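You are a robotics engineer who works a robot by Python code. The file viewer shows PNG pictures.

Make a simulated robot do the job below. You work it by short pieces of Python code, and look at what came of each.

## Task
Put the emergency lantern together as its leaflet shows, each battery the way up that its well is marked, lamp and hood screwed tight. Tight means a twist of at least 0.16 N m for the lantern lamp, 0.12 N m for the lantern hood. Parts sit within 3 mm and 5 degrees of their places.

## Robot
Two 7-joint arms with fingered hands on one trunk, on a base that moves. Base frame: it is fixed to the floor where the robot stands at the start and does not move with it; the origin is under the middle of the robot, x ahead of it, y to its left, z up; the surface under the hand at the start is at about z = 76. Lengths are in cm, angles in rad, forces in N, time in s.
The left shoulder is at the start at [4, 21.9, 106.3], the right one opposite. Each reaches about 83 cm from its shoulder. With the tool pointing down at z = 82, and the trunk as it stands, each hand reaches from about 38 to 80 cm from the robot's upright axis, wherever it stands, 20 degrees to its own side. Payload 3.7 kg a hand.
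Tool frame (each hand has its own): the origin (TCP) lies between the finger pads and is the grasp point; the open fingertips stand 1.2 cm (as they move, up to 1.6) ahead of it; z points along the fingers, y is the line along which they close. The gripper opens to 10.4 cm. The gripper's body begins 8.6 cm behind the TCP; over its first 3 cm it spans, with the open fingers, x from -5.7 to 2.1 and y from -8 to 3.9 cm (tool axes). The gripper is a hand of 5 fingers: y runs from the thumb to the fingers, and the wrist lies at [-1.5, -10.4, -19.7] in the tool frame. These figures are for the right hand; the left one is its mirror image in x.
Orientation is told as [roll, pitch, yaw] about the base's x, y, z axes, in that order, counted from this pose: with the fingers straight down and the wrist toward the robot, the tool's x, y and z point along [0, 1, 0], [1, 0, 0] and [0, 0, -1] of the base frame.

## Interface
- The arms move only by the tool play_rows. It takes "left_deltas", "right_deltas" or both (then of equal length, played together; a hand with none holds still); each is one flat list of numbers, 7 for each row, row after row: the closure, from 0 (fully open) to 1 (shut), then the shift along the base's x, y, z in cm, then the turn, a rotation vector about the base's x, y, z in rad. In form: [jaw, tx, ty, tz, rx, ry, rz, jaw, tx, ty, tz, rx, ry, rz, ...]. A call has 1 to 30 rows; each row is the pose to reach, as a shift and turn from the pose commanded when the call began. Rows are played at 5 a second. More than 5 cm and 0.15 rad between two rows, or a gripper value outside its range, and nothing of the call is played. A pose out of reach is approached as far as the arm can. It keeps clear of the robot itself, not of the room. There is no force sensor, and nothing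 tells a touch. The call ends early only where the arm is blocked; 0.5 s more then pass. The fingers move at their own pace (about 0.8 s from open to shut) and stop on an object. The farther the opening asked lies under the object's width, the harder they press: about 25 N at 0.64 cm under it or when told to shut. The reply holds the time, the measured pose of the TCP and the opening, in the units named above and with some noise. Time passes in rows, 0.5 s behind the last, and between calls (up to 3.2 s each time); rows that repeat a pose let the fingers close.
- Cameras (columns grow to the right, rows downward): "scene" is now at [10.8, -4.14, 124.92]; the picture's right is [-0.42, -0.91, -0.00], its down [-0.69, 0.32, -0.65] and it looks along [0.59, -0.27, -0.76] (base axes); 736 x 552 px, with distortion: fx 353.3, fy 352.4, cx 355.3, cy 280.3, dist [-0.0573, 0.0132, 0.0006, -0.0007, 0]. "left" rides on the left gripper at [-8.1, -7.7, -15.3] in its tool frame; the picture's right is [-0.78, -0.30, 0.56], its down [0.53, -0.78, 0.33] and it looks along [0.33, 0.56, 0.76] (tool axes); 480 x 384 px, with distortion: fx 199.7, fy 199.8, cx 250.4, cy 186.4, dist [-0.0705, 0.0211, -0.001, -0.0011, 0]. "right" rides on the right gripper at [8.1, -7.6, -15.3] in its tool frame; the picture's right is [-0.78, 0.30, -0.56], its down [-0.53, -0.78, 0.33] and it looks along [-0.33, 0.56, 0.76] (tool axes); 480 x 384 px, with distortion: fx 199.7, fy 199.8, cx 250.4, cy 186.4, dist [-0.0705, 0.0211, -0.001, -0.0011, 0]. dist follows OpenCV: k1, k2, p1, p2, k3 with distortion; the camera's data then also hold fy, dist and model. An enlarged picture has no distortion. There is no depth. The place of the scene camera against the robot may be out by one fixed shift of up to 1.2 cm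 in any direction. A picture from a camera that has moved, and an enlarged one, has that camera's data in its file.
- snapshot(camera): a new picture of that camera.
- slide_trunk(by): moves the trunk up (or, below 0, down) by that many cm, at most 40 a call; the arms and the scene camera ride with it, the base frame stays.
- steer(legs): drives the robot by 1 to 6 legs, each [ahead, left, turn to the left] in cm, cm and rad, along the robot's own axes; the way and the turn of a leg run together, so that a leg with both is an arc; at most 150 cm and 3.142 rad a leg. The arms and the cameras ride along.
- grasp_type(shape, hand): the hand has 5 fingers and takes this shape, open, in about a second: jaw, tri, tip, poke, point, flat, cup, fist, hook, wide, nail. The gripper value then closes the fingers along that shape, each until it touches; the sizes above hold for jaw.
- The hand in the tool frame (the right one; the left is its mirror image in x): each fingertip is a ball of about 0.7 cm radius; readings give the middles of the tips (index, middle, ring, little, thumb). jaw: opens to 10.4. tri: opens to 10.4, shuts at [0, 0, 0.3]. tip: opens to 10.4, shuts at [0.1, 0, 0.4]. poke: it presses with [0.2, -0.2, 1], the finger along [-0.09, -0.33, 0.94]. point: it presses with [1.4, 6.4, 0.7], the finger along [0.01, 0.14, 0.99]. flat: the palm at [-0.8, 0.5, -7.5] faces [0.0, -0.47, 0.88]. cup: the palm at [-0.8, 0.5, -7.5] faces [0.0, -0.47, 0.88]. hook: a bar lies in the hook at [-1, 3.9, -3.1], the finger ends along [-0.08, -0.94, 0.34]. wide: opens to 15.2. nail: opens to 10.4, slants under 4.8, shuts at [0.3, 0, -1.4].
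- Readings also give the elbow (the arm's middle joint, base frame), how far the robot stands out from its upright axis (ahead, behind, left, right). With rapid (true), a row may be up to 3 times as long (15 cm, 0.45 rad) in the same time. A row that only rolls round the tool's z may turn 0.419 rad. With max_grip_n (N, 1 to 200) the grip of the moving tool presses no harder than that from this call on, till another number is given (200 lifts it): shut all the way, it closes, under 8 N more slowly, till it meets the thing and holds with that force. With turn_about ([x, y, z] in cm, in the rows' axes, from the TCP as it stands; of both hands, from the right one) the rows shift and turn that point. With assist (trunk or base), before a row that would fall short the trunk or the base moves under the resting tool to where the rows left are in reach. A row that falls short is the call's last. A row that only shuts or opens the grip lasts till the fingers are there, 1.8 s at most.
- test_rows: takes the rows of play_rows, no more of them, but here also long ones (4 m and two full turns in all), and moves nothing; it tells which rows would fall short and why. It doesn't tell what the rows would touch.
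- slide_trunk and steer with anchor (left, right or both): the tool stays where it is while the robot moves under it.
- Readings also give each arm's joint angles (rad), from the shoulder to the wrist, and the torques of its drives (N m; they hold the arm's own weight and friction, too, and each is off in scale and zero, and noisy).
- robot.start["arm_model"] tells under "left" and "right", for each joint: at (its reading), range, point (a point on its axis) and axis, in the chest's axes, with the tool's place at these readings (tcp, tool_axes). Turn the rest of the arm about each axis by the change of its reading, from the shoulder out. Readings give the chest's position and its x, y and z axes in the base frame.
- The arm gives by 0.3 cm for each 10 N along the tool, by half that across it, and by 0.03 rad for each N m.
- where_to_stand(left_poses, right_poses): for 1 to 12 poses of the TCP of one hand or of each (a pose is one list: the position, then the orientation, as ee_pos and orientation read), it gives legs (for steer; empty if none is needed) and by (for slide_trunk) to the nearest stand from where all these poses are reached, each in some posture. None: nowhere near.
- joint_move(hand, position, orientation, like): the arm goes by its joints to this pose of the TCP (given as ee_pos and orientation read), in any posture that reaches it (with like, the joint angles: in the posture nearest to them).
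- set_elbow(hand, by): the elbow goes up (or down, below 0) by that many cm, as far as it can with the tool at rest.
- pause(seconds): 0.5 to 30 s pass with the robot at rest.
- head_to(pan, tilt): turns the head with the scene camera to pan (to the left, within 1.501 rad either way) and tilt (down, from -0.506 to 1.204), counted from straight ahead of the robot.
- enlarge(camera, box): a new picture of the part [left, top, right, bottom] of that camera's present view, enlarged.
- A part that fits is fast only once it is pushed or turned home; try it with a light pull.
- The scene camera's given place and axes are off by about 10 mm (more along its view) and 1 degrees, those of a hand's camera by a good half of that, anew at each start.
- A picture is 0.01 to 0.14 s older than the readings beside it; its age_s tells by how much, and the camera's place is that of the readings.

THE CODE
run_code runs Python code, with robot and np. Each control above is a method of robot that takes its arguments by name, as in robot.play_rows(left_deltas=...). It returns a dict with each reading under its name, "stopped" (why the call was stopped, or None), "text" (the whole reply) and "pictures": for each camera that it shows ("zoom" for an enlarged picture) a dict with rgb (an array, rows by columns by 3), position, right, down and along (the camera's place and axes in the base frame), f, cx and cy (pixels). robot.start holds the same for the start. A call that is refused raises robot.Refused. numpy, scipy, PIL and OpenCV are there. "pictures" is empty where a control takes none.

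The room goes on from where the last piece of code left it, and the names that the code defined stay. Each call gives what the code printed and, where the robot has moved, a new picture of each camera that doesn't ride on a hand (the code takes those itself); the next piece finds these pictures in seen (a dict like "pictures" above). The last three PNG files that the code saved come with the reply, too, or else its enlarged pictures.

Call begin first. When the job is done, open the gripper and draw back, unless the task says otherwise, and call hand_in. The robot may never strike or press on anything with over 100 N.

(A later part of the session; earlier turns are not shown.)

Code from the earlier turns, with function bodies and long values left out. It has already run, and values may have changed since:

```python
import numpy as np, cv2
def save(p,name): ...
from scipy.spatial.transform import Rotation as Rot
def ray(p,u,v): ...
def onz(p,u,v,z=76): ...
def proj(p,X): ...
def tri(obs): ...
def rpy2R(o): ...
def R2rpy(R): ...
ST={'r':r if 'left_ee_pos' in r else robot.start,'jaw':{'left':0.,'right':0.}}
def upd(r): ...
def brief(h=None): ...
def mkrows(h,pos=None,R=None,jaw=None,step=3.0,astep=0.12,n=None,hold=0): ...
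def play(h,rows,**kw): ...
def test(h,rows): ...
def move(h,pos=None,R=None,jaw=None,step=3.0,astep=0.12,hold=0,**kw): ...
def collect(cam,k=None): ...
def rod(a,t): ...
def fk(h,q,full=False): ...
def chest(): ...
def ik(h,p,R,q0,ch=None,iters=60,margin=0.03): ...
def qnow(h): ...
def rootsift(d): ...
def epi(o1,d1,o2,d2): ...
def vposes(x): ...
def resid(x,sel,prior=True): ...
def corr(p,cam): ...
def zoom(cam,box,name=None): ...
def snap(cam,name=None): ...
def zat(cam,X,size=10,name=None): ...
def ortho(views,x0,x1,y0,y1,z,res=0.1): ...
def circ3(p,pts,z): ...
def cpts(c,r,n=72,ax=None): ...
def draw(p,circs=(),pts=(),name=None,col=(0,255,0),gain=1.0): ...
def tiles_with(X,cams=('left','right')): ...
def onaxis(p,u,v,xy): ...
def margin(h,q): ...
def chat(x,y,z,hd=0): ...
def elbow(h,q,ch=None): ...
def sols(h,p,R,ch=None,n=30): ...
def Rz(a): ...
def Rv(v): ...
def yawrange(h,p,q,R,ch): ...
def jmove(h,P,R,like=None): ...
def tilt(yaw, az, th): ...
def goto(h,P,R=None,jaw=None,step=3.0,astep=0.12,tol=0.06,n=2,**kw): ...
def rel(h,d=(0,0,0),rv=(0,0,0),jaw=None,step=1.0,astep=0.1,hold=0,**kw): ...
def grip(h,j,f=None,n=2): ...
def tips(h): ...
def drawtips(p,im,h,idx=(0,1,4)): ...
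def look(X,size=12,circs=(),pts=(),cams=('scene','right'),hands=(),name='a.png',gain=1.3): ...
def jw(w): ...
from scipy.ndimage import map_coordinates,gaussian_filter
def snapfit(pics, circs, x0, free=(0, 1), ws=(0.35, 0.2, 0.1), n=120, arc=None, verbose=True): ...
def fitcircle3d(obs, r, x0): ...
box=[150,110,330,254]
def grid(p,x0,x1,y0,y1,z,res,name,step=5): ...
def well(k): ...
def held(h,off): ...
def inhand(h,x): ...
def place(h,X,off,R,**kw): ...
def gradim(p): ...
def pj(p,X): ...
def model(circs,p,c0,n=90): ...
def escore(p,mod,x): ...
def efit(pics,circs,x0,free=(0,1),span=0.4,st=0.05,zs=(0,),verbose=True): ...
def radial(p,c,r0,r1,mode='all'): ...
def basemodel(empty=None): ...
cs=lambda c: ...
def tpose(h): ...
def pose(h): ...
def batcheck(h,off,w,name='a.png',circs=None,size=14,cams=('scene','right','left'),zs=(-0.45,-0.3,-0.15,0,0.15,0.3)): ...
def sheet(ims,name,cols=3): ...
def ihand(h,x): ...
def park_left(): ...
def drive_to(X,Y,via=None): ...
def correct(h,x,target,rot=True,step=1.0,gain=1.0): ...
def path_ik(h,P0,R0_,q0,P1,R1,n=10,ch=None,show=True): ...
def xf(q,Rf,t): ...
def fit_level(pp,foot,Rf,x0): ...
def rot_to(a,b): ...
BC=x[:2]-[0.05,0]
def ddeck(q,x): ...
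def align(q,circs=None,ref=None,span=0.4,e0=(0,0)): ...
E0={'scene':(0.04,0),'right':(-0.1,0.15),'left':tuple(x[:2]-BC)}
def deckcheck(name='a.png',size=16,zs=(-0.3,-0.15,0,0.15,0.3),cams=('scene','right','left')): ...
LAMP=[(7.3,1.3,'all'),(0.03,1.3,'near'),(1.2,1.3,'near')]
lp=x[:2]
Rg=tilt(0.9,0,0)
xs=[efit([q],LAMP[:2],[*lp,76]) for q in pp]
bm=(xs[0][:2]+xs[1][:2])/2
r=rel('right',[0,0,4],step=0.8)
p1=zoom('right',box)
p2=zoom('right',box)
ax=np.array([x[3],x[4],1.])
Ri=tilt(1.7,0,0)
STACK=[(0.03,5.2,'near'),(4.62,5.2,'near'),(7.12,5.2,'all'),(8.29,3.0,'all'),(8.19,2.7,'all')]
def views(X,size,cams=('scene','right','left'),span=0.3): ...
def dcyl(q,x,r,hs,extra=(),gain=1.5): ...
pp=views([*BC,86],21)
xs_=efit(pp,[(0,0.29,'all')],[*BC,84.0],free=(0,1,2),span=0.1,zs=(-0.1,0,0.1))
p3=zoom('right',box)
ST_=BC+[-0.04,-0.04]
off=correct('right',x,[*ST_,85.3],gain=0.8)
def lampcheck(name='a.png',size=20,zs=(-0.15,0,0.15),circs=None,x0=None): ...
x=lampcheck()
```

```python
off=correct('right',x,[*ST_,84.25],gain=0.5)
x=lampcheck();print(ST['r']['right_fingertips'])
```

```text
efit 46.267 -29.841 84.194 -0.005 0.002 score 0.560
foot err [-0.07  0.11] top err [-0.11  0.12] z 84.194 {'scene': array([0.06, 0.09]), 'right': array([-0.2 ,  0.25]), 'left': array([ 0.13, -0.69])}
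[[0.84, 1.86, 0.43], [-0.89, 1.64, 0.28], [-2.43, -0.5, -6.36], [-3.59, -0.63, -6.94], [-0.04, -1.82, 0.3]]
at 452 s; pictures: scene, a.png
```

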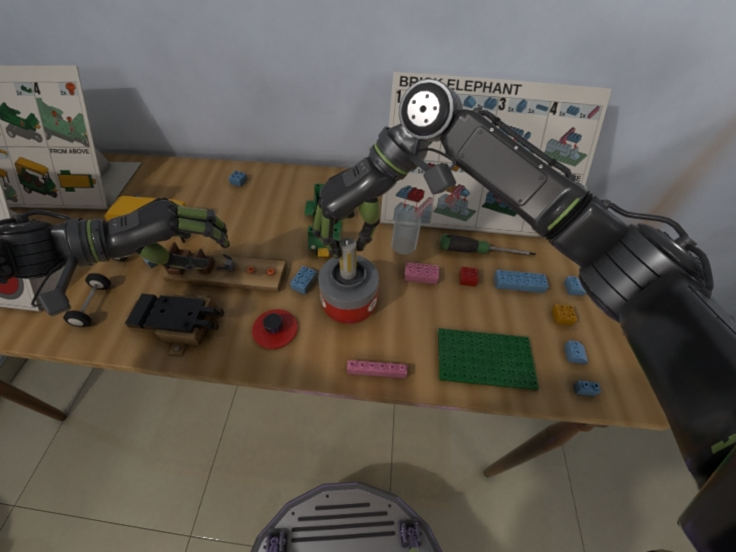

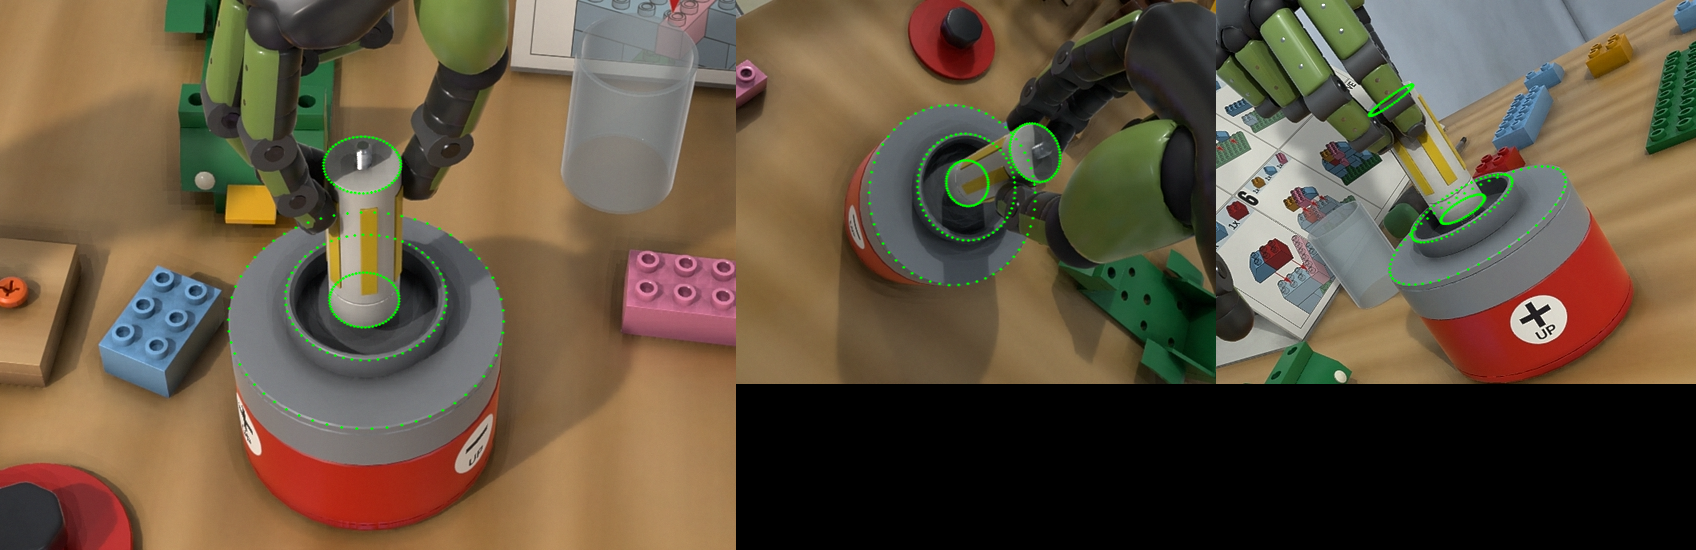

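```python
off=ihand('right',x);t0=np.array(ST['r']['right_joint torques']);print(pose('right')[0])
play('right',[[ST['jaw']['right'],0.05,-0.09,z,0,0,0] for z in (0,-0.05,-0.2,-0.35,-0.5,-0.6)])
print(pose('right')[0],np.array(ST['r']['right_joint torques'])-t0,ST['r']['right_fingertips'])
x=lampcheck(zs=(-0.15,0,0.15,0.3,0.45))
```

```text
[ 46.35 -29.77  90.63]
[ 46.45 -29.86  90.11] [-1.04  0.3  -0.27 -0.15  0.04 -0.08 -0.03] [[0.83, 1.76, 0.38], [-0.89, 1.64, 0.28], [-2.46, -0.48, -6.11], [-3.53, -0.63, -6.75], [0.02, -1.68, 0.27]]
efit 46.339 -29.955 83.629 0.004 0.005 score 0.558
foot err [-0.   -0.01] top err [0.03 0.03] z 83.629 {'scene': array([0.06, 0.09]), 'right': array([-0.15,  0.29]), 'left': array([ 0.13, -0.7 ])}
at 453 s; pictures: scene, a.png
```

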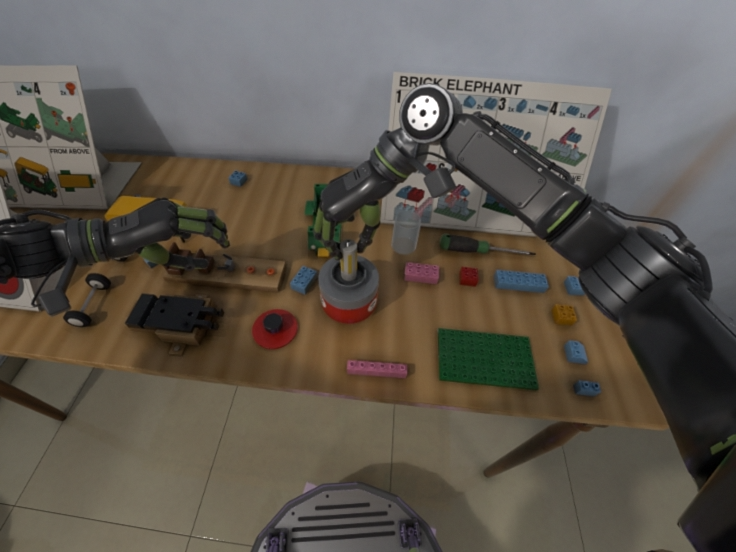

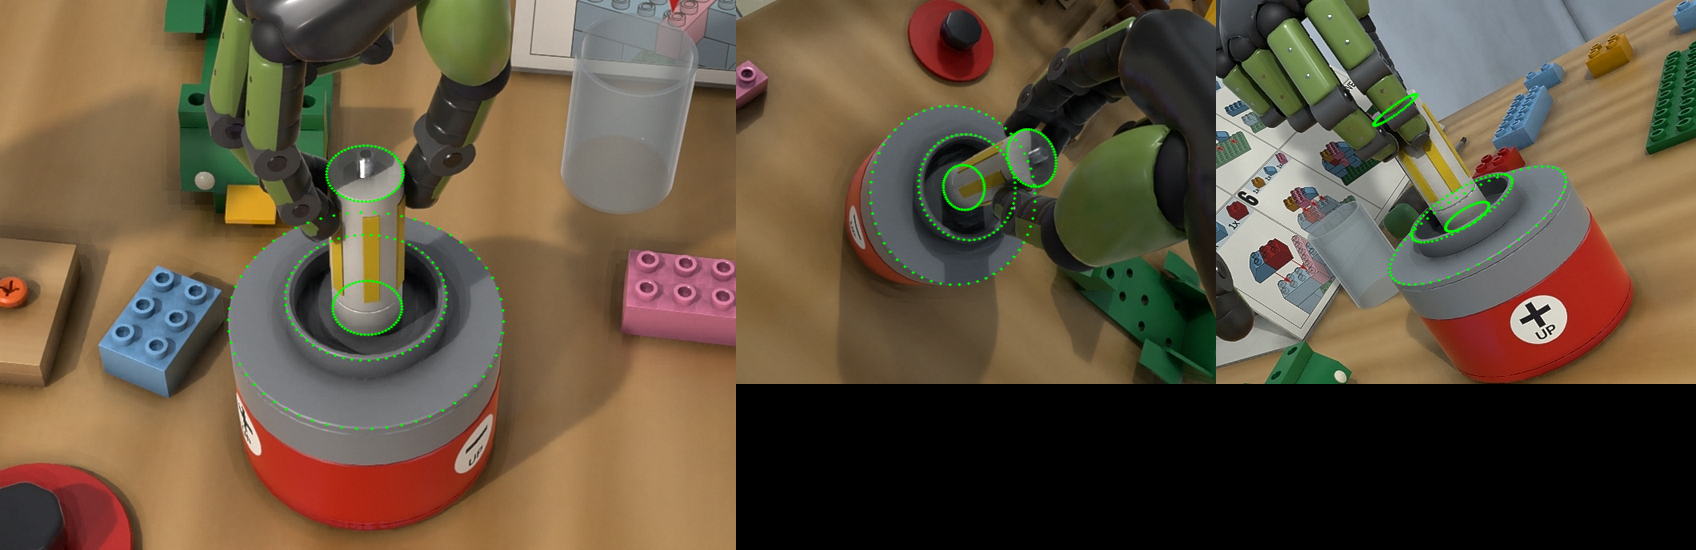

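```python
t0=np.array(ST['r']['right_joint torques'])
rel('right',[0,0,-0.22],step=0.11)
print(pose('right')[0],np.array(ST['r']['right_joint torques'])-t0,ST['r']['right_fingertips'])
x=lampcheck(zs=(-0.15,-0.075,0,0.075),x0=x[:3])
print([l for l in ST['r']['text'].split('\n') if 'allow' in l])
print(test('right',[[ST['jaw']['right'],0,0,0,0,0,-0.15*i] for i in range(1,25)])[:400])
```

```text
[ 46.37 -29.81  90.03] [-1.26 -0.12 -1.18  0.42 -0.1  -0.38  0.03] [[0.83, 1.76, 0.38], [-0.9, 1.6, 0.29], [-2.5, -0.59, -6.22], [-3.61, -0.74, -6.97], [0.02, -1.83, 0.32]]
efit 46.325 -29.950 83.646 0.001 0.005 score 0.562
foot err [-0.01 -0.  ] top err [-0.    0.04] z 83.646 {'scene': array([0.05, 0.09]), 'right': array([-0.2 ,  0.28]), 'left': array([ 0.11, -0.68])}
["right joints allow a turn about the tool's z of: [3.84, -1.92]"]
every row is in reach
right fingertips at the last pose, as now bent (base frame): [[46.7, -31.8, 89.5], [45.0, -31.1, 89.5], [44.0, -28.4, 96.0], [43.0, -27.8, 96.6], [47.0, -28.2, 89.5]]
at 454 s; pictures: scene, a.png
```

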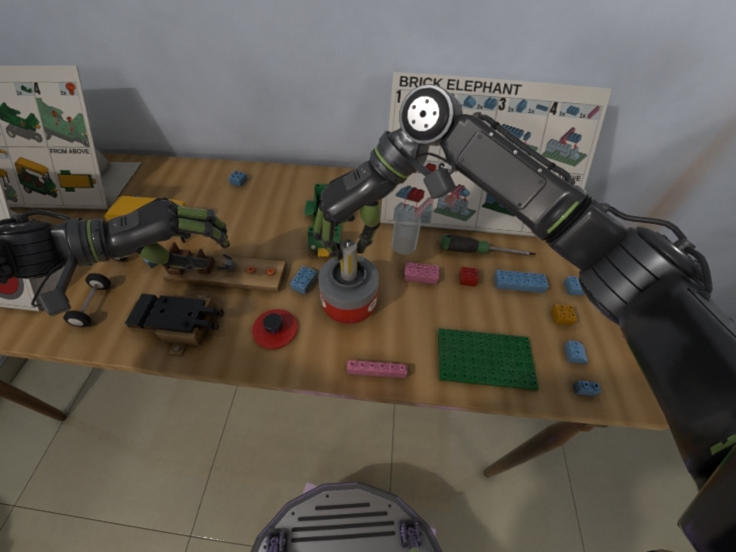

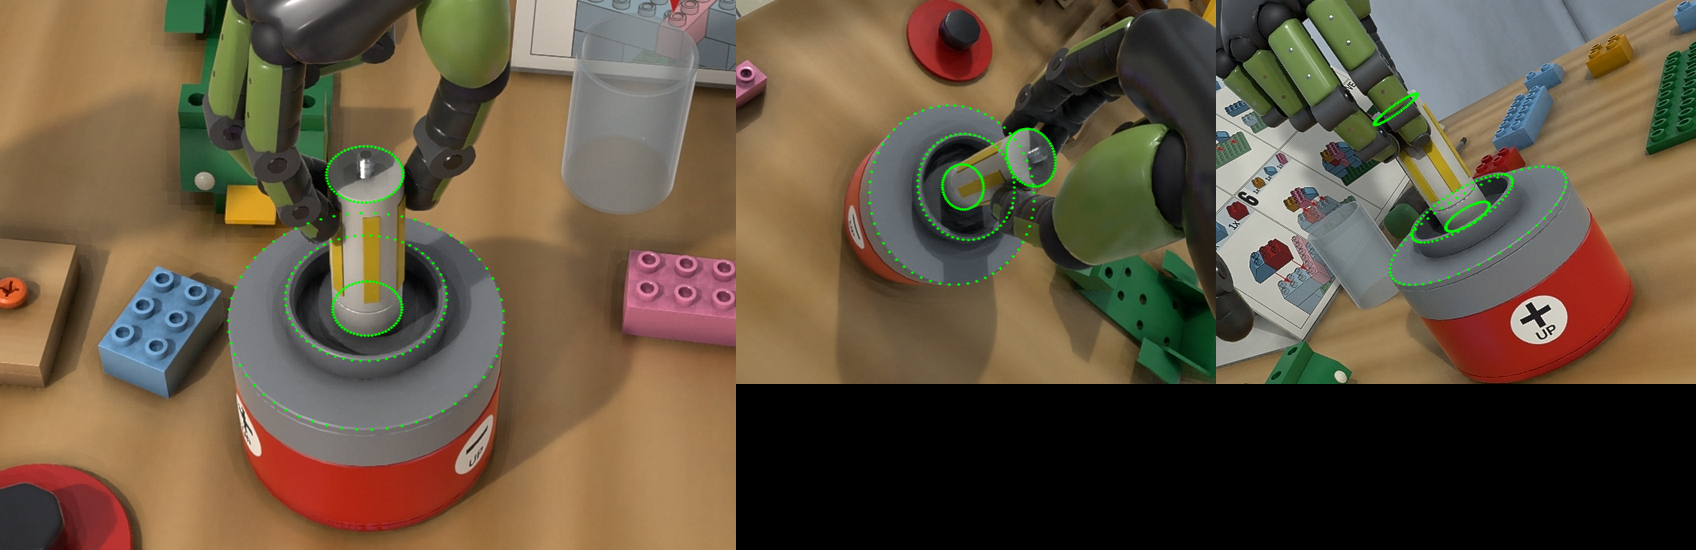

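```python
def twist(ang,dz=0.0,astep=0.13,piv=(-0.03,0.15,0.35),jaw=None,shift=(0,0),**kw):
    p,R=pose('right');c=R@np.array(piv);n=int(np.ceil(abs(ang)/astep));j=ST['jaw']['right'] if jaw is None else jaw
    rows=[]
    for i in range(1,n+1):
        a=ang*i/n;d=c-Rz(a)@c+np.r_[shift,dz]*i/n;rows.append([j,*d,0,0,a])
    r=play('right',rows,**kw)
    if r['stopped']: print('STOPPED',r['stopped'])
    return r
def yawnow(h='right'): R=pose(h)[1];return float(np.arctan2(R[1,1],R[0,1]))
r=twist(-1.5,-0.04);brief('right');print(r['right_fingertips'],r['right_joint torques'])
x=lampcheck(zs=(-0.15,-0.075,0,0.075),x0=x[:3])
```

```text
right t 457.3 pos [46.18, -29.71, 90.04] rpy [0.044, -0.017, 0.198] w 1.82 q [1.045, 0.454, -1.11, 1.936, 0.618, -1.552, 1.033] stopped None
[[0.83, 1.76, 0.38], [-0.83, 1.41, 0.35], [-2.6, -0.4, -6.55], [-3.65, -0.66, -7.05], [0.0, -1.64, 0.31]] [13.39, -0.83, 6.83, 1.91, -0.43, 0.63, 0.09]
efit 46.308 -29.931 83.635 0.011 -0.006 score 0.516
foot err [-0.03  0.02] top err [ 0.05 -0.02] z 83.635 {'scene': array([0.09, 0.41]), 'right': array([-0.01,  0.55]), 'left': array([ 0.14, -0.38])}
at 457 s; pictures: scene, a.png
```

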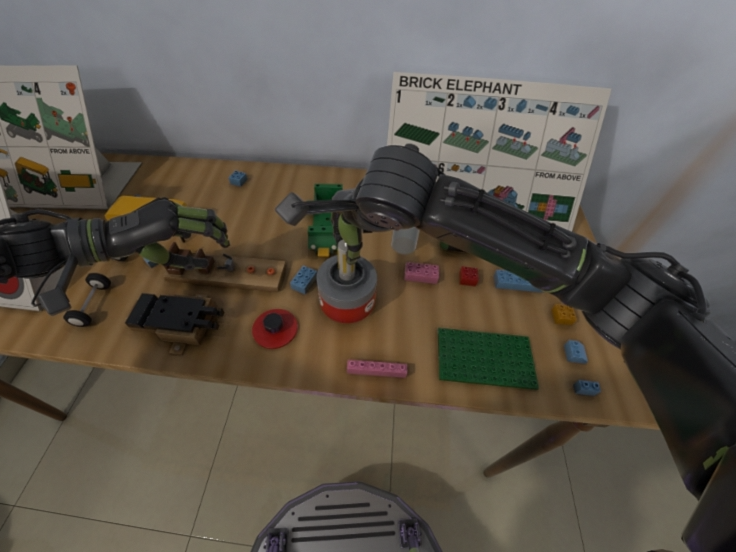

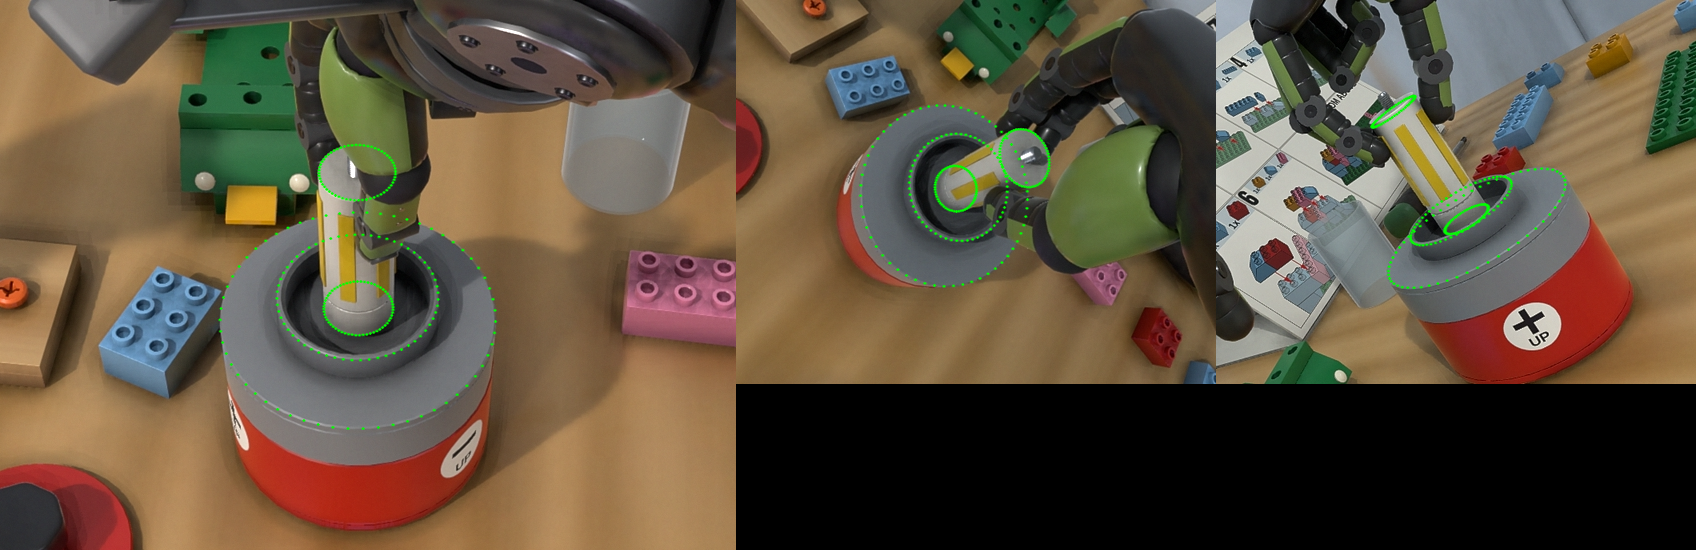

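```python
r=twist(-1.3,-0.05,shift=(0,-0.2));brief('right');print(r['right_fingertips'],r['right_joint torques'])
x=lampcheck(zs=(-0.15,-0.075,0,0.075),x0=x[:3])
```

```text
right t 459.8 pos [46.33, -29.75, 89.86] rpy [0.04, -0.018, -1.099] w 1.9 q [1.463, 0.11, -1.611, 1.51, 1.021, -2.016, 2.436] stopped None
[[0.83, 1.76, 0.38], [-0.96, 1.38, 0.29], [-2.6, -0.4, -6.55], [-3.65, -0.66, -7.05], [0.03, -1.85, 0.28]] [15.26, 1.29, 6.05, -0.25, -0.26, -0.71, 0.14]
efit 46.271 -29.928 83.707 0.009 -0.006 score 0.547
foot err [-0.07  0.02] top err [ 0.   -0.02] z 83.707 {'scene': array([0.6 , 0.35]), 'right': array([0.5 , 0.18]), 'left': array([ 0.62, -0.08])}
at 460 s; pictures: scene, a.png
```

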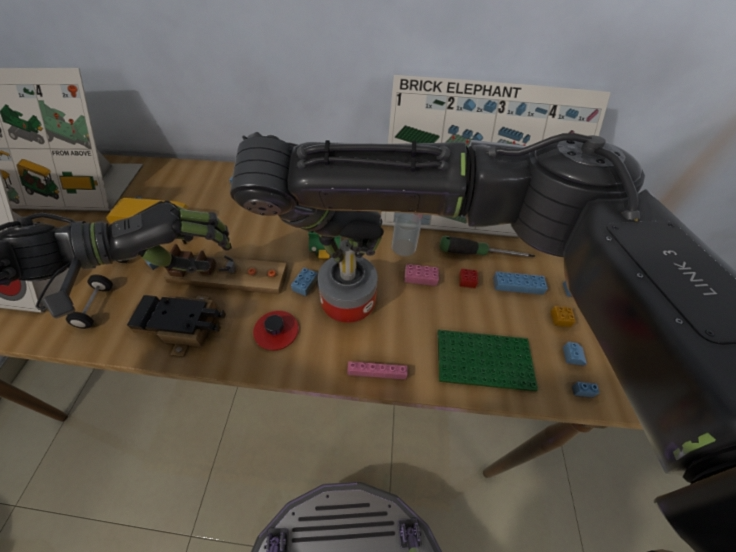

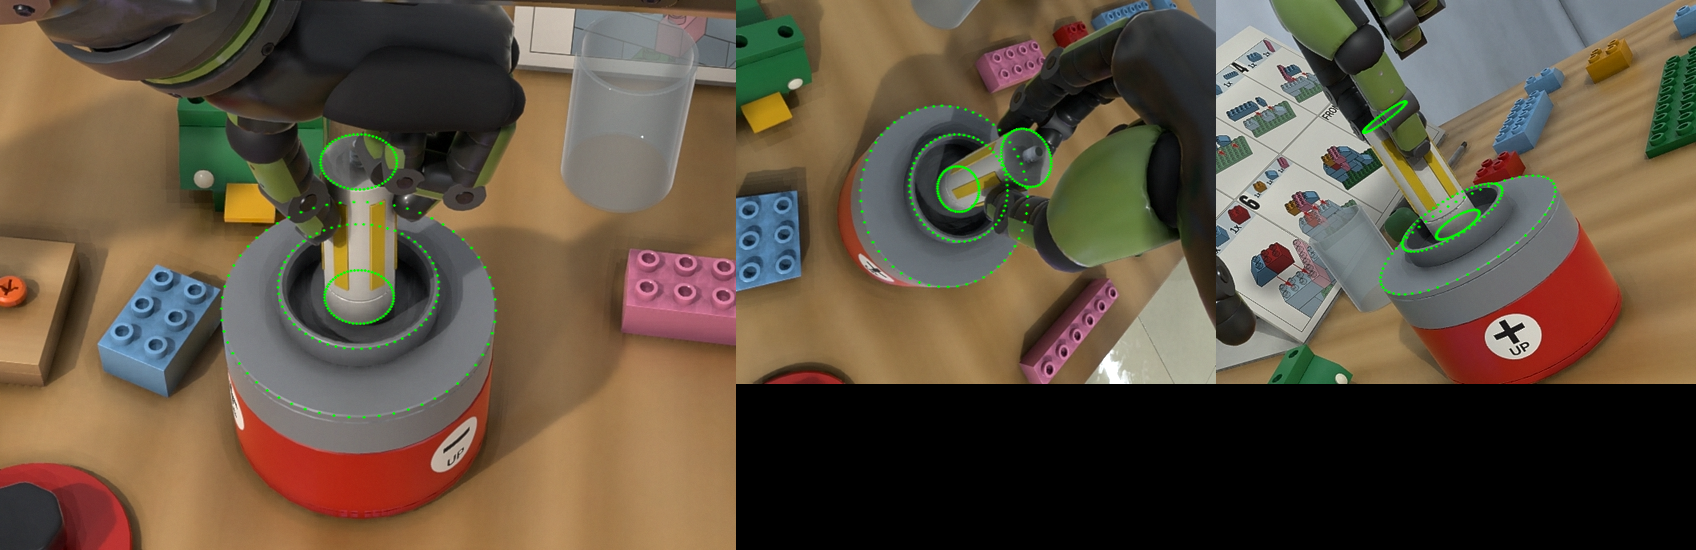

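```python
r=grip('right',jw(3.6));r=upd(robot.pause(seconds=0.7))
def recentre():
    global BC,ST_
    d=np.array(E0['scene'])-[0.05,0.03];BC=BC+d;ST_=ST_+d
    for k in E0: E0[k]=tuple(np.array(E0[k])-d)
recentre();print(BC)
x=lampcheck(zs=(-0.15,-0.075,0,0.075),x0=np.r_[ST_,83.64])
```

```text
[ 46.93 -29.59]
efit 46.826 -29.608 83.703 0.008 -0.003 score 0.548
foot err [-0.06  0.02] top err [-0.   -0.01] z 83.703 {'scene': array([0.06, 0.03]), 'right': array([-0.04, -0.1 ]), 'left': array([ 0.01, -0.3 ])}
at 462 s; pictures: scene, a.png
```

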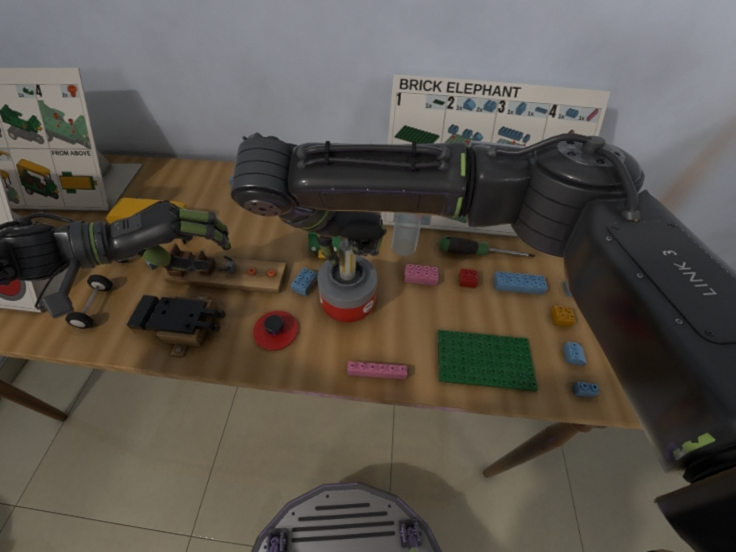

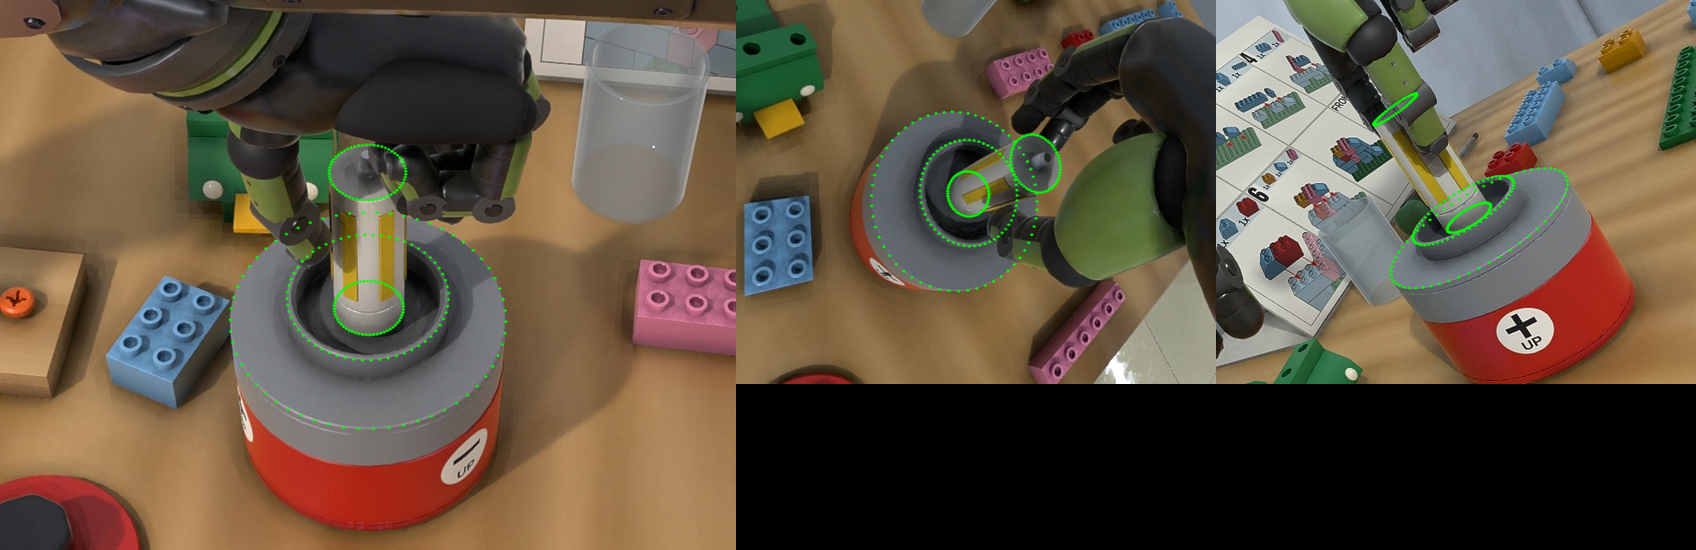

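```python
TOPM=[(7.3,1.3,'all'),(0.03,1.3,'near'),(1.2,1.3,'near'),(8.25,0.25,'all')]
def lamp_in_hand(z):
    p,R=pose('right');q=zat('right',[*ST_,z+4.5],9)
    x=efit([q],TOPM,[*ST_,z],span=0.7,st=0.07,verbose=False)
    c=np.r_[x[:2],p[2]-0.35];return R.T@(c-p),x[:2]-ST_,p
r=grip('right',jw(5.2))
goto('right',[*ST_,90.1],tilt(-0.6,0,0),step=0.5,n=1)
MAP=[]
for k in range(7):
    a=lamp_in_hand(83.68);MAP.append((yawnow(),*a[1]));print(round(yawnow(),2),a,qnow('right'))
    if k<6: twist(0.52,piv=(0,0,0))
x=lampcheck(zs=(-0.15,-0.075,0,0.075),x0=np.r_[ST_,83.64])
```

```text
-0.6 (array([-0.15,  0.15,  0.35]), array([-0.07, -0.06]), array([ 46.78, -29.47,  90.  ])) [ 1.63  0.22 -1.78  1.71  1.04 -1.7   2.12]
-0.09 (array([-0.04,  0.12,  0.35]), array([-0.07,  0.04]), array([ 46.7 , -29.54,  89.92])) [ 1.64  0.38 -1.81  1.86  0.91 -1.39  1.71]
0.43 (array([-0.11,  0.1 ,  0.35]), array([0.06, 0.02]), array([ 46.81, -29.55,  90.1 ])) [ 1.68  0.52 -1.85  1.89  0.98 -0.99  1.17]
0.95 (array([ 0.05, -0.07,  0.35]), array([-0.24,  0.03]), array([ 46.72, -29.56,  89.86])) [ 1.71  0.58 -1.88  1.76  1.44 -0.7   0.32]
1.48 (array([-0.03, -0.05,  0.35]), array([-0.25,  0.05]), array([ 46.61, -29.53,  89.82])) [ 1.56  0.55 -1.7   1.53  1.94 -0.89 -0.65]
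1.99 (array([0.01, 0.01, 0.35]), array([-0.18,  0.18]), array([ 46.72, -29.45,  90.  ])) [ 1.48  0.4  -1.57  1.22  2.12 -1.28 -1.26]
2.52 (array([0.06, 0.1 , 0.35]), array([-0.2 ,  0.14]), array([ 46.8 , -29.5 ,  89.93])) [ 1.5   0.19 -1.58  0.91  2.16 -1.65 -1.78]
efit 46.810 -29.648 83.702 0.007 0.002 score 0.538
foot err [-0.07 -0.02] top err [-0.03 -0.01] z 83.702 {'scene': array([0.06, 0.03]), 'right': array([-0.2 ,  0.15]), 'left': array([ 0.01, -0.32])}
at 472 s; pictures: scene, a.png
```

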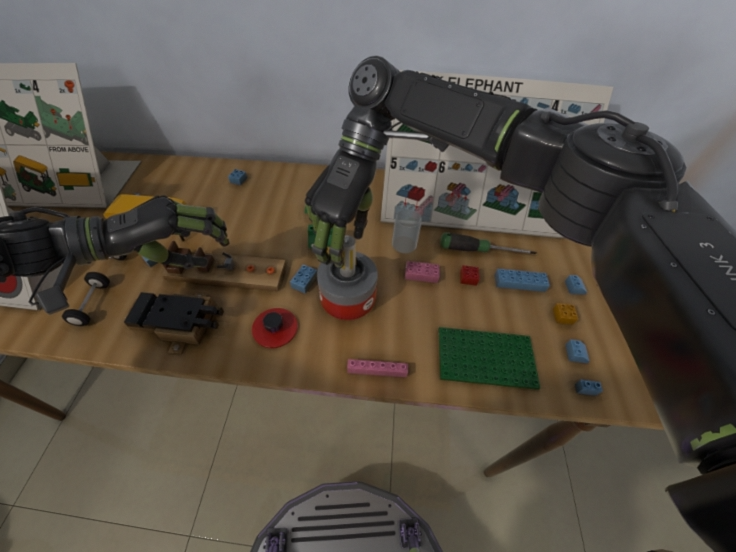

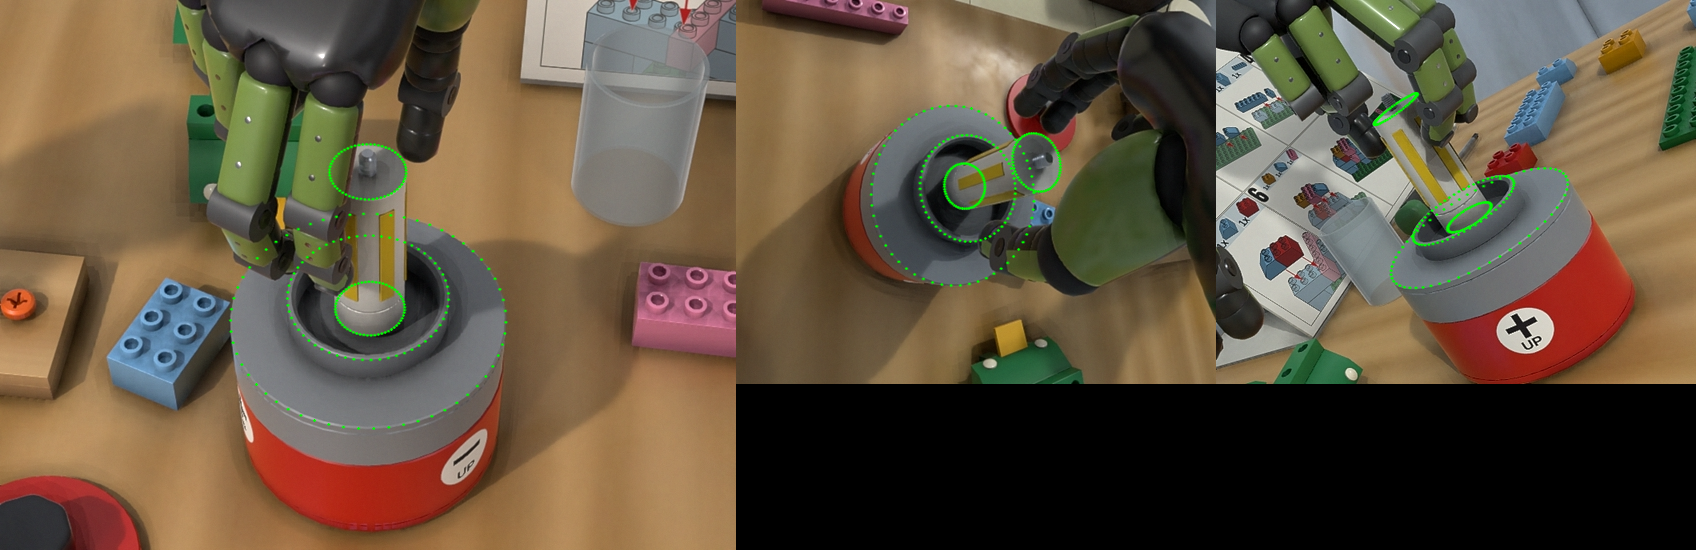

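```python
def stroke(z,wgrip=1.75,ang=3.1,press=0.12,dz=-0.07,back=True,wopen=4.6,tcpz=6.35,wpre=2.9):
    y0=yawnow();a=lamp_in_hand(z);p,R=pose('right')
    d=R@np.r_[a[0][:2]-[-0.02,0.08],0];d[2]=z+tcpz-p[2]
    rv=Rot.from_matrix(tilt(y0,0,0)@R.T).as_rotvec()
    j0=ST['jaw']['right'];j1=jw(wpre);j2=jw(wgrip)
    r=play('right',[[j0,*d,*rv],[j1,*d,*rv],[j1,*d,*rv],[j2,*d,*rv],[j2,*d,*rv],[j2,*d,*rv],[j2,*(d-[0,0,press]),*rv]])
    wd=r['right_gripper_width'];q1=zoom('right',box)
    r=twist(-ang,dz,piv=(0,0,0));tq=r['right_joint torques'];q2=zoom('right',box)
    grip('right',jw(wopen))
    if back: twist(ang,piv=(0,0,0),astep=0.15,dz=press)
    print('yaw',round(y0,2),'centre',a[0][:2],'w',wd,'tq',tq);return q1,q2
q1,q2=stroke(83.7)
x=lampcheck(zs=(-0.15,-0.075,0,0.075),x0=np.r_[ST_,83.64]);recentre()
sheet([draw(q1,gain=1.5),draw(q2,gain=1.5)],'b.png')
```

```text
yaw 2.52 centre [0.06 0.08] w 1.97 tq [14.41, -0.58, 7.53, -0.9, -0.3, 0.24, 0.09]
efit 46.823 -29.635 83.632 0.005 0.003 score 0.538
foot err [-0.06 -0.01] top err [-0.03  0.02] z 83.632 {'scene': array([0.05, 0.04]), 'right': array([-0.26,  0.24]), 'left': array([-0.04, -0.31])}
at 486 s; pictures: scene, a.png, b.png
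```

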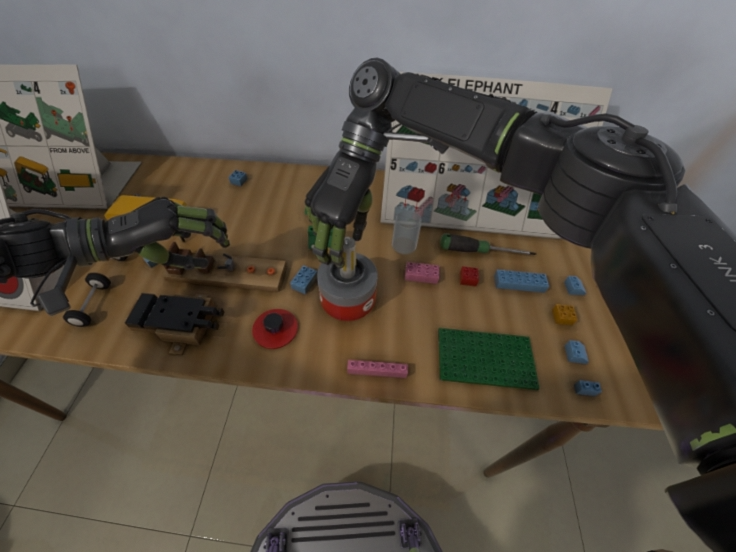

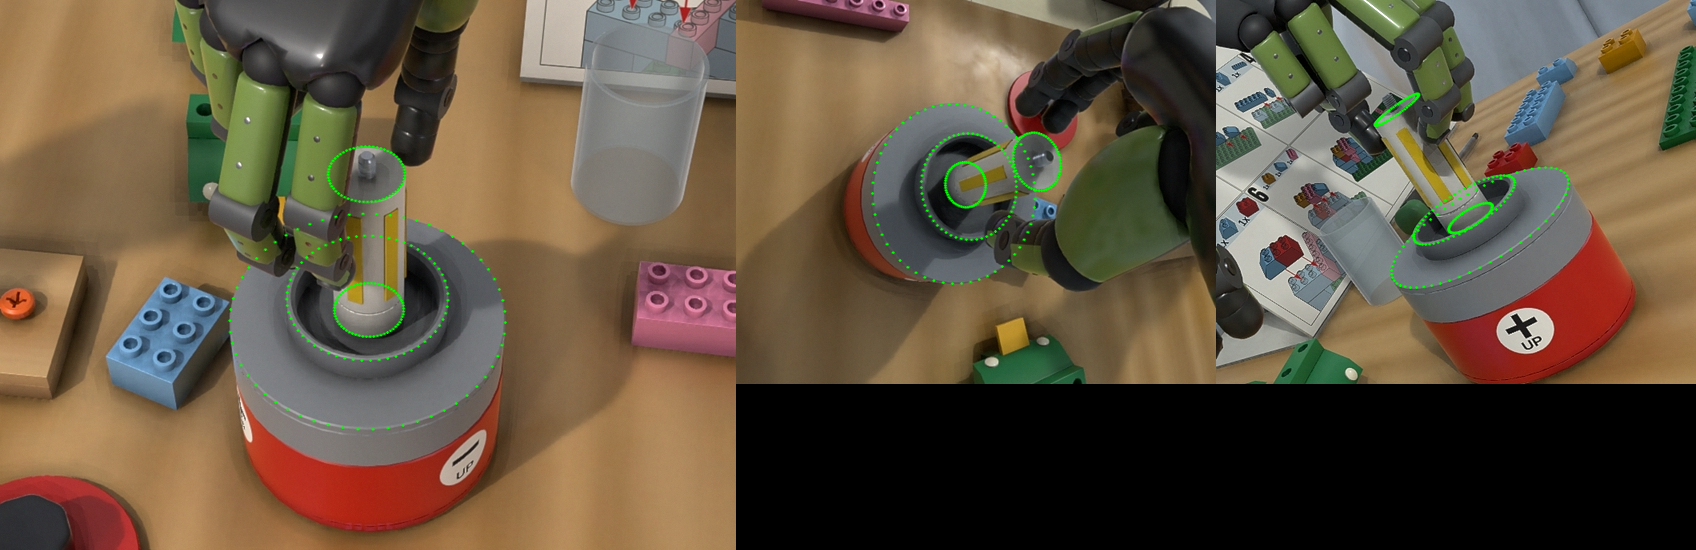

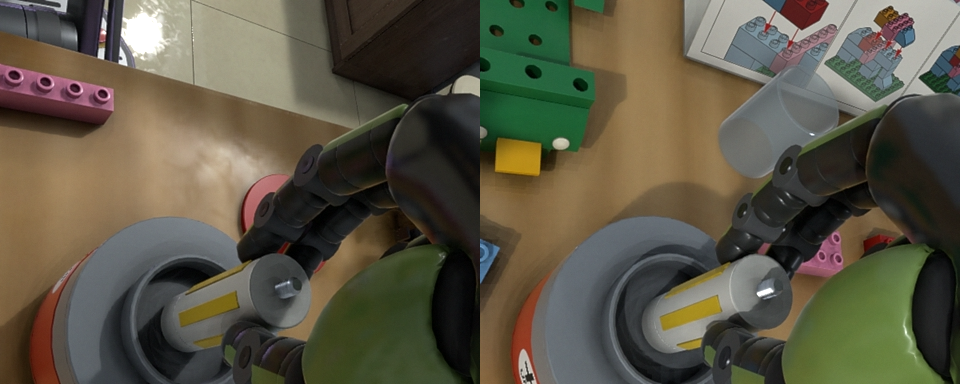

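```python
def label_az(q=None):
    q=q or zat('scene',[*BC,80],14);a=np.radians(np.arange(105,255,0.25));out=[]
    for z in np.arange(77.6,80.0,0.2):
        uv=pj(q,np.c_[BC[0]+5.2*np.cos(a),BC[1]+5.2*np.sin(a),np.full(len(a),z)]);im=np.asarray(q['rgb']).astype(float)
        g=map_coordinates(im[...,1],[uv[:,1],uv[:,0]],order=1);rr=map_coordinates(im[...,0],[uv[:,1],uv[:,0]],order=1);out.append(g>0.75*rr)
    s=np.mean(out,0)>0.15;e=np.where(np.diff(s.astype(int))!=0)[0];return np.round(np.degrees(a[e]),1)
print(label_az());Z=[x[2]]
for k in range(6):
    q1,q2=stroke(Z[-1]);x=lampcheck(zs=(-0.075,0),x0=np.r_[ST_,Z[-1]]);recentre();Z.append(x[2]);print('label',label_az(),BC)
    if Z[-2]-Z[-1]<0.02 or Z[-1]<83.2: break
print(np.round(Z,3).tolist())
```

```text
[116.  209.2 238.5]
yaw 2.51 centre [0.03 0.06] w 1.89 tq [14.69, -0.72, 7.72, -0.48, 0.11, -0.07, 0.06]
efit 46.814 -29.607 83.584 0.003 0.001 score 0.539
foot err [-0.07  0.01] top err [-0.04  0.02] z 83.584 {'scene': array([ 0.12, -0.16]), 'right': array([-0.21,  0.04]), 'left': array([ 0.07, -0.52])}
label [112.8 206.2 235.5] [ 46.99 -29.77]
yaw 2.52 centre [0.02 0.04] w 1.97 tq [14.94, 0.32, 6.76, -1.12, -0.29, -0.13, 0.03]
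efit 46.879 -29.800 83.544 0.002 0.002 score 0.530
foot err [-0.07  0.01] top err [-0.06  0.02] z 83.544 {'scene': array([-0.1,  0.1]), 'right': array([-0.43,  0.28]), 'left': array([-0.17, -0.26])}
label [109.8 203.5 232.5] [ 46.84 -29.7 ]
yaw 2.52 centre [0.09 0.17] w 1.98 tq [15.77, 0.82, 6.99, -1.58, -0.76, -0.15, 0.04]
efit 46.685 -29.738 83.501 0.008 0.001 score 0.520
foot err [-0.11 -0.  ] top err [-0.06  0.  ] z 83.501 {'scene': array([-0.03,  0.03]), 'right': array([-0.27,  0.01]), 'left': array([-0.1, -0.3])}
label [108.  202.  230.8] [ 46.75 -29.69]
yaw 2.52 centre [-0.02  0.06] w 1.85 tq [13.97, 0.58, 6.43, -1.46, 0.01, -0.3, 0.05]
efit 46.622 -29.718 83.425 0.006 0.000 score 0.523
foot err [-0.09  0.01] top err [-0.05  0.01] z 83.425 {'scene': array([ 0.17, -0.05]), 'right': array([-0.04,  0.1 ]), 'left': array([ 0.1 , -0.43])}
label [106.  200.2 229.2] [ 46.88 -29.77]
yaw 2.51 centre [-0.03  0.05] w 1.82 tq [14.21, 0.79, 6.25, -0.71, 0.07, -0.28, -0.01]
efit 46.766 -29.731 83.400 0.006 0.002 score 0.524
foot err [-0.07  0.08] top err [-0.03  0.1 ] z 83.400 {'scene': array([-0.16, -0.29]), 'right': array([-0.44, -0.18]), 'left': array([-0.21, -0.61])}
label [120.8 214.8 242.8] [ 46.67 -30.1 ]
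yaw 2.51 centre [0.33 0.04] w 1.93 tq [14.19, 0.67, 5.91, -1.41, -0.22, -0.36, 0.17]
efit 46.626 -30.144 83.383 0.005 0.003 score 0.525
foot err [-0.   -0.01] top err [0.03 0.01] z 83.383 {'scene': array([ 0.04, -0.11]), 'right': array([-0.36, -0.01]), 'left': array([-0.03, -0.47])}
label [185.2 213.8] [ 46.66 -30.23]
[83.632, 83.584, 83.544, 83.501, 83.425, 83.4, 83.383]
at 573 s; pictures: scene, a.png
```

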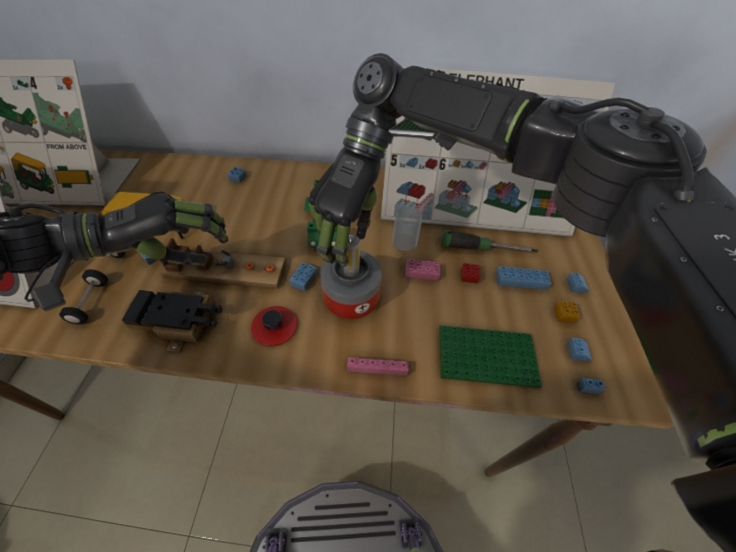

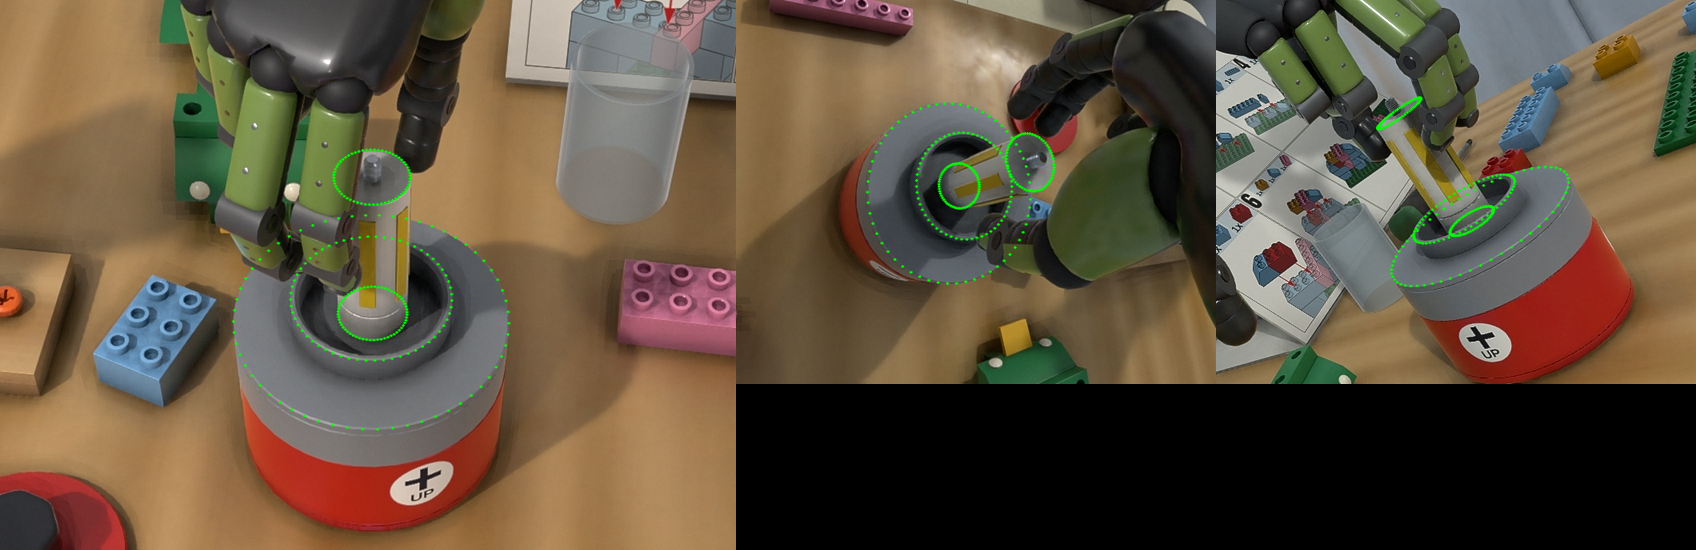

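```python
print(qnow('left'),ST['r']['robot x, y, heading'],ST['r']['chest position'])
NB=np.array([44.5,-33.5])
def holdR(dl,th=1.0): return tilt(dl,dl-np.pi/2,th)
p,R=pose('left')
for dl in (-0.1,0.15,0.4):
    Rh=holdR(dl);P1=np.r_[NB,80.4]-9*Rh[:,2];P2=np.r_[NB,80.4]
    q,ok=path_ik('left',p,R,qnow('left'),P1,Rh,8,show=False);q2,ok2=path_ik('left',P1,Rh,q,P2,Rh,4,show=False);print(dl,q,ok,q2,ok2,elbow('left',q2))
    print(test('left',mkrows('left',P1,Rh))[:250])
q=zat('right',[*ST_,83.5],3);draw(q,name='b.png',gain=2.0);
```

```text
[ 1.51  1.09 -1.98  1.6   0.17  0.68  1.12] [-3.18, -26.97, 0.013] [-2.74, -26.64, 113.23]
-0.1 [ 1.01  0.78 -1.47  1.83  0.72 -0.29  1.63] True [ 0.81  0.54 -1.35  1.7   0.48 -0.38  1.68] True [21.61 10.17 94.08]
every row is in reach
left fingertips at the last pose, as now bent (base frame): [[47.8, -27.0, 85.9], [47.9, -26.2, 84.5], [45.1, -20.0, 86.3], [45.2, -18.8, 85.7], [42.3, -25.9, 85.2]]
0.15 [ 0.37  0.57 -0.77  2.04  0.39 -0.76  1.52] True [ 0.35  0.32 -0.84  1.81  0.2  -0.7   1.51] True [12.67  4.07 84.96]
every row is in reach
left fingertips at the last pose, as now bent (base frame): [[46.1, -26.4, 85.9], [46.0, -25.5, 84.5], [41.8, -20.2, 86.3], [41.5, -19.1, 85.7], [40.5, -26.7, 85.2]]
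0.4 [-0.01  0.12 -0.47  2.17  0.03 -0.98  1.29] True [ 0.04 -0.05 -0.55  1.86 -0.14 -0.8   1.32] True [ 3.77 -7.27 81.68]
every row is in reach
left fingertips at the last pose, as now bent (base frame): [[44.3, -26.2, 85.9], [44.0, -25.4, 84.5], [38.6, -21.3, 86.3], [38.0, -20.3, 85.7], [39.0, -27.9, 85.2]]
at 573 s; pictures: scene, b.png
```

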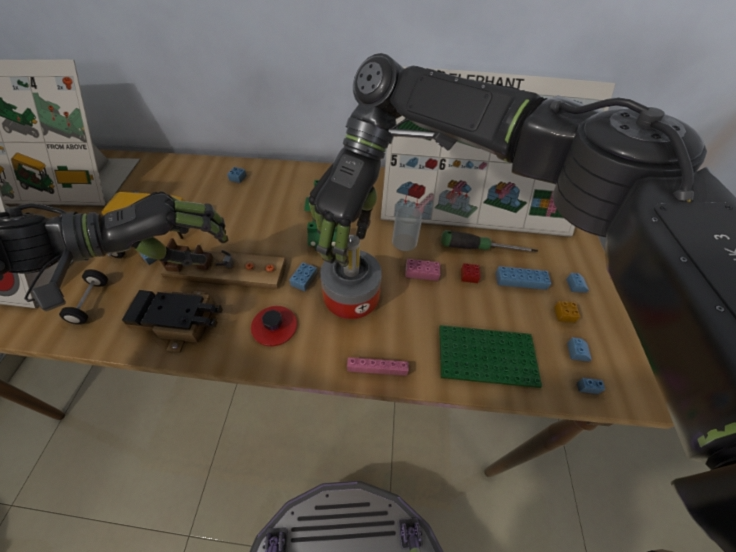

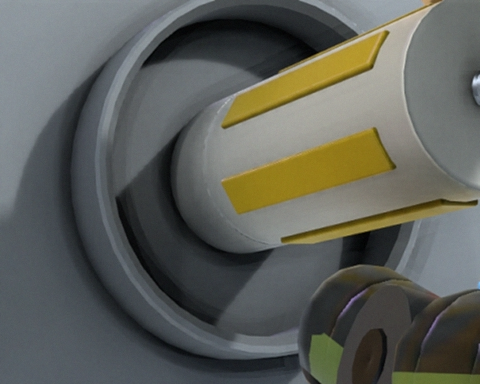

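```python
twist(-1.0,piv=(0,0,0),astep=0.15)
z=83.39;a=lamp_in_hand(z);p,R=pose('right');d=R@np.r_[a[0][:2]-[-0.02,0.08],0];d[2]=z+6.2-p[2];rel('right',d)
r=grip('right',jw(2.9),None,1);r=grip('right',jw(1.55),None,2);print(r['right_gripper_width'])
t0=np.array(r['right_joint torques'])
r=rel('right',[0,0,0.9],step=0.3);print(np.array(r['right_joint torques'])-t0,r['right_gripper_width'])
pp=[zat(c,[*BC,84],20) for c in ('scene','left')]
for q,c in zip(pp,('scene','left')): q['position']=q['position']-np.r_[E0[c],0]
x=efit(pp,STACK,[*BC,76.5],free=(0,1,2,3,4),span=0.3,st=0.1,zs=np.arange(-0.5,0.5,0.1))
sheet([dcyl(q,x,5.2,[0,7.12]) for q in pp],'a.png')
```

```text
1.84
[2.23 0.16 1.69 0.59 0.38 0.12 0.13] 1.99
efit 46.643 -30.096 76.995 -0.008 0.017 score 0.560
at 580 s; pictures: scene, a.png
```

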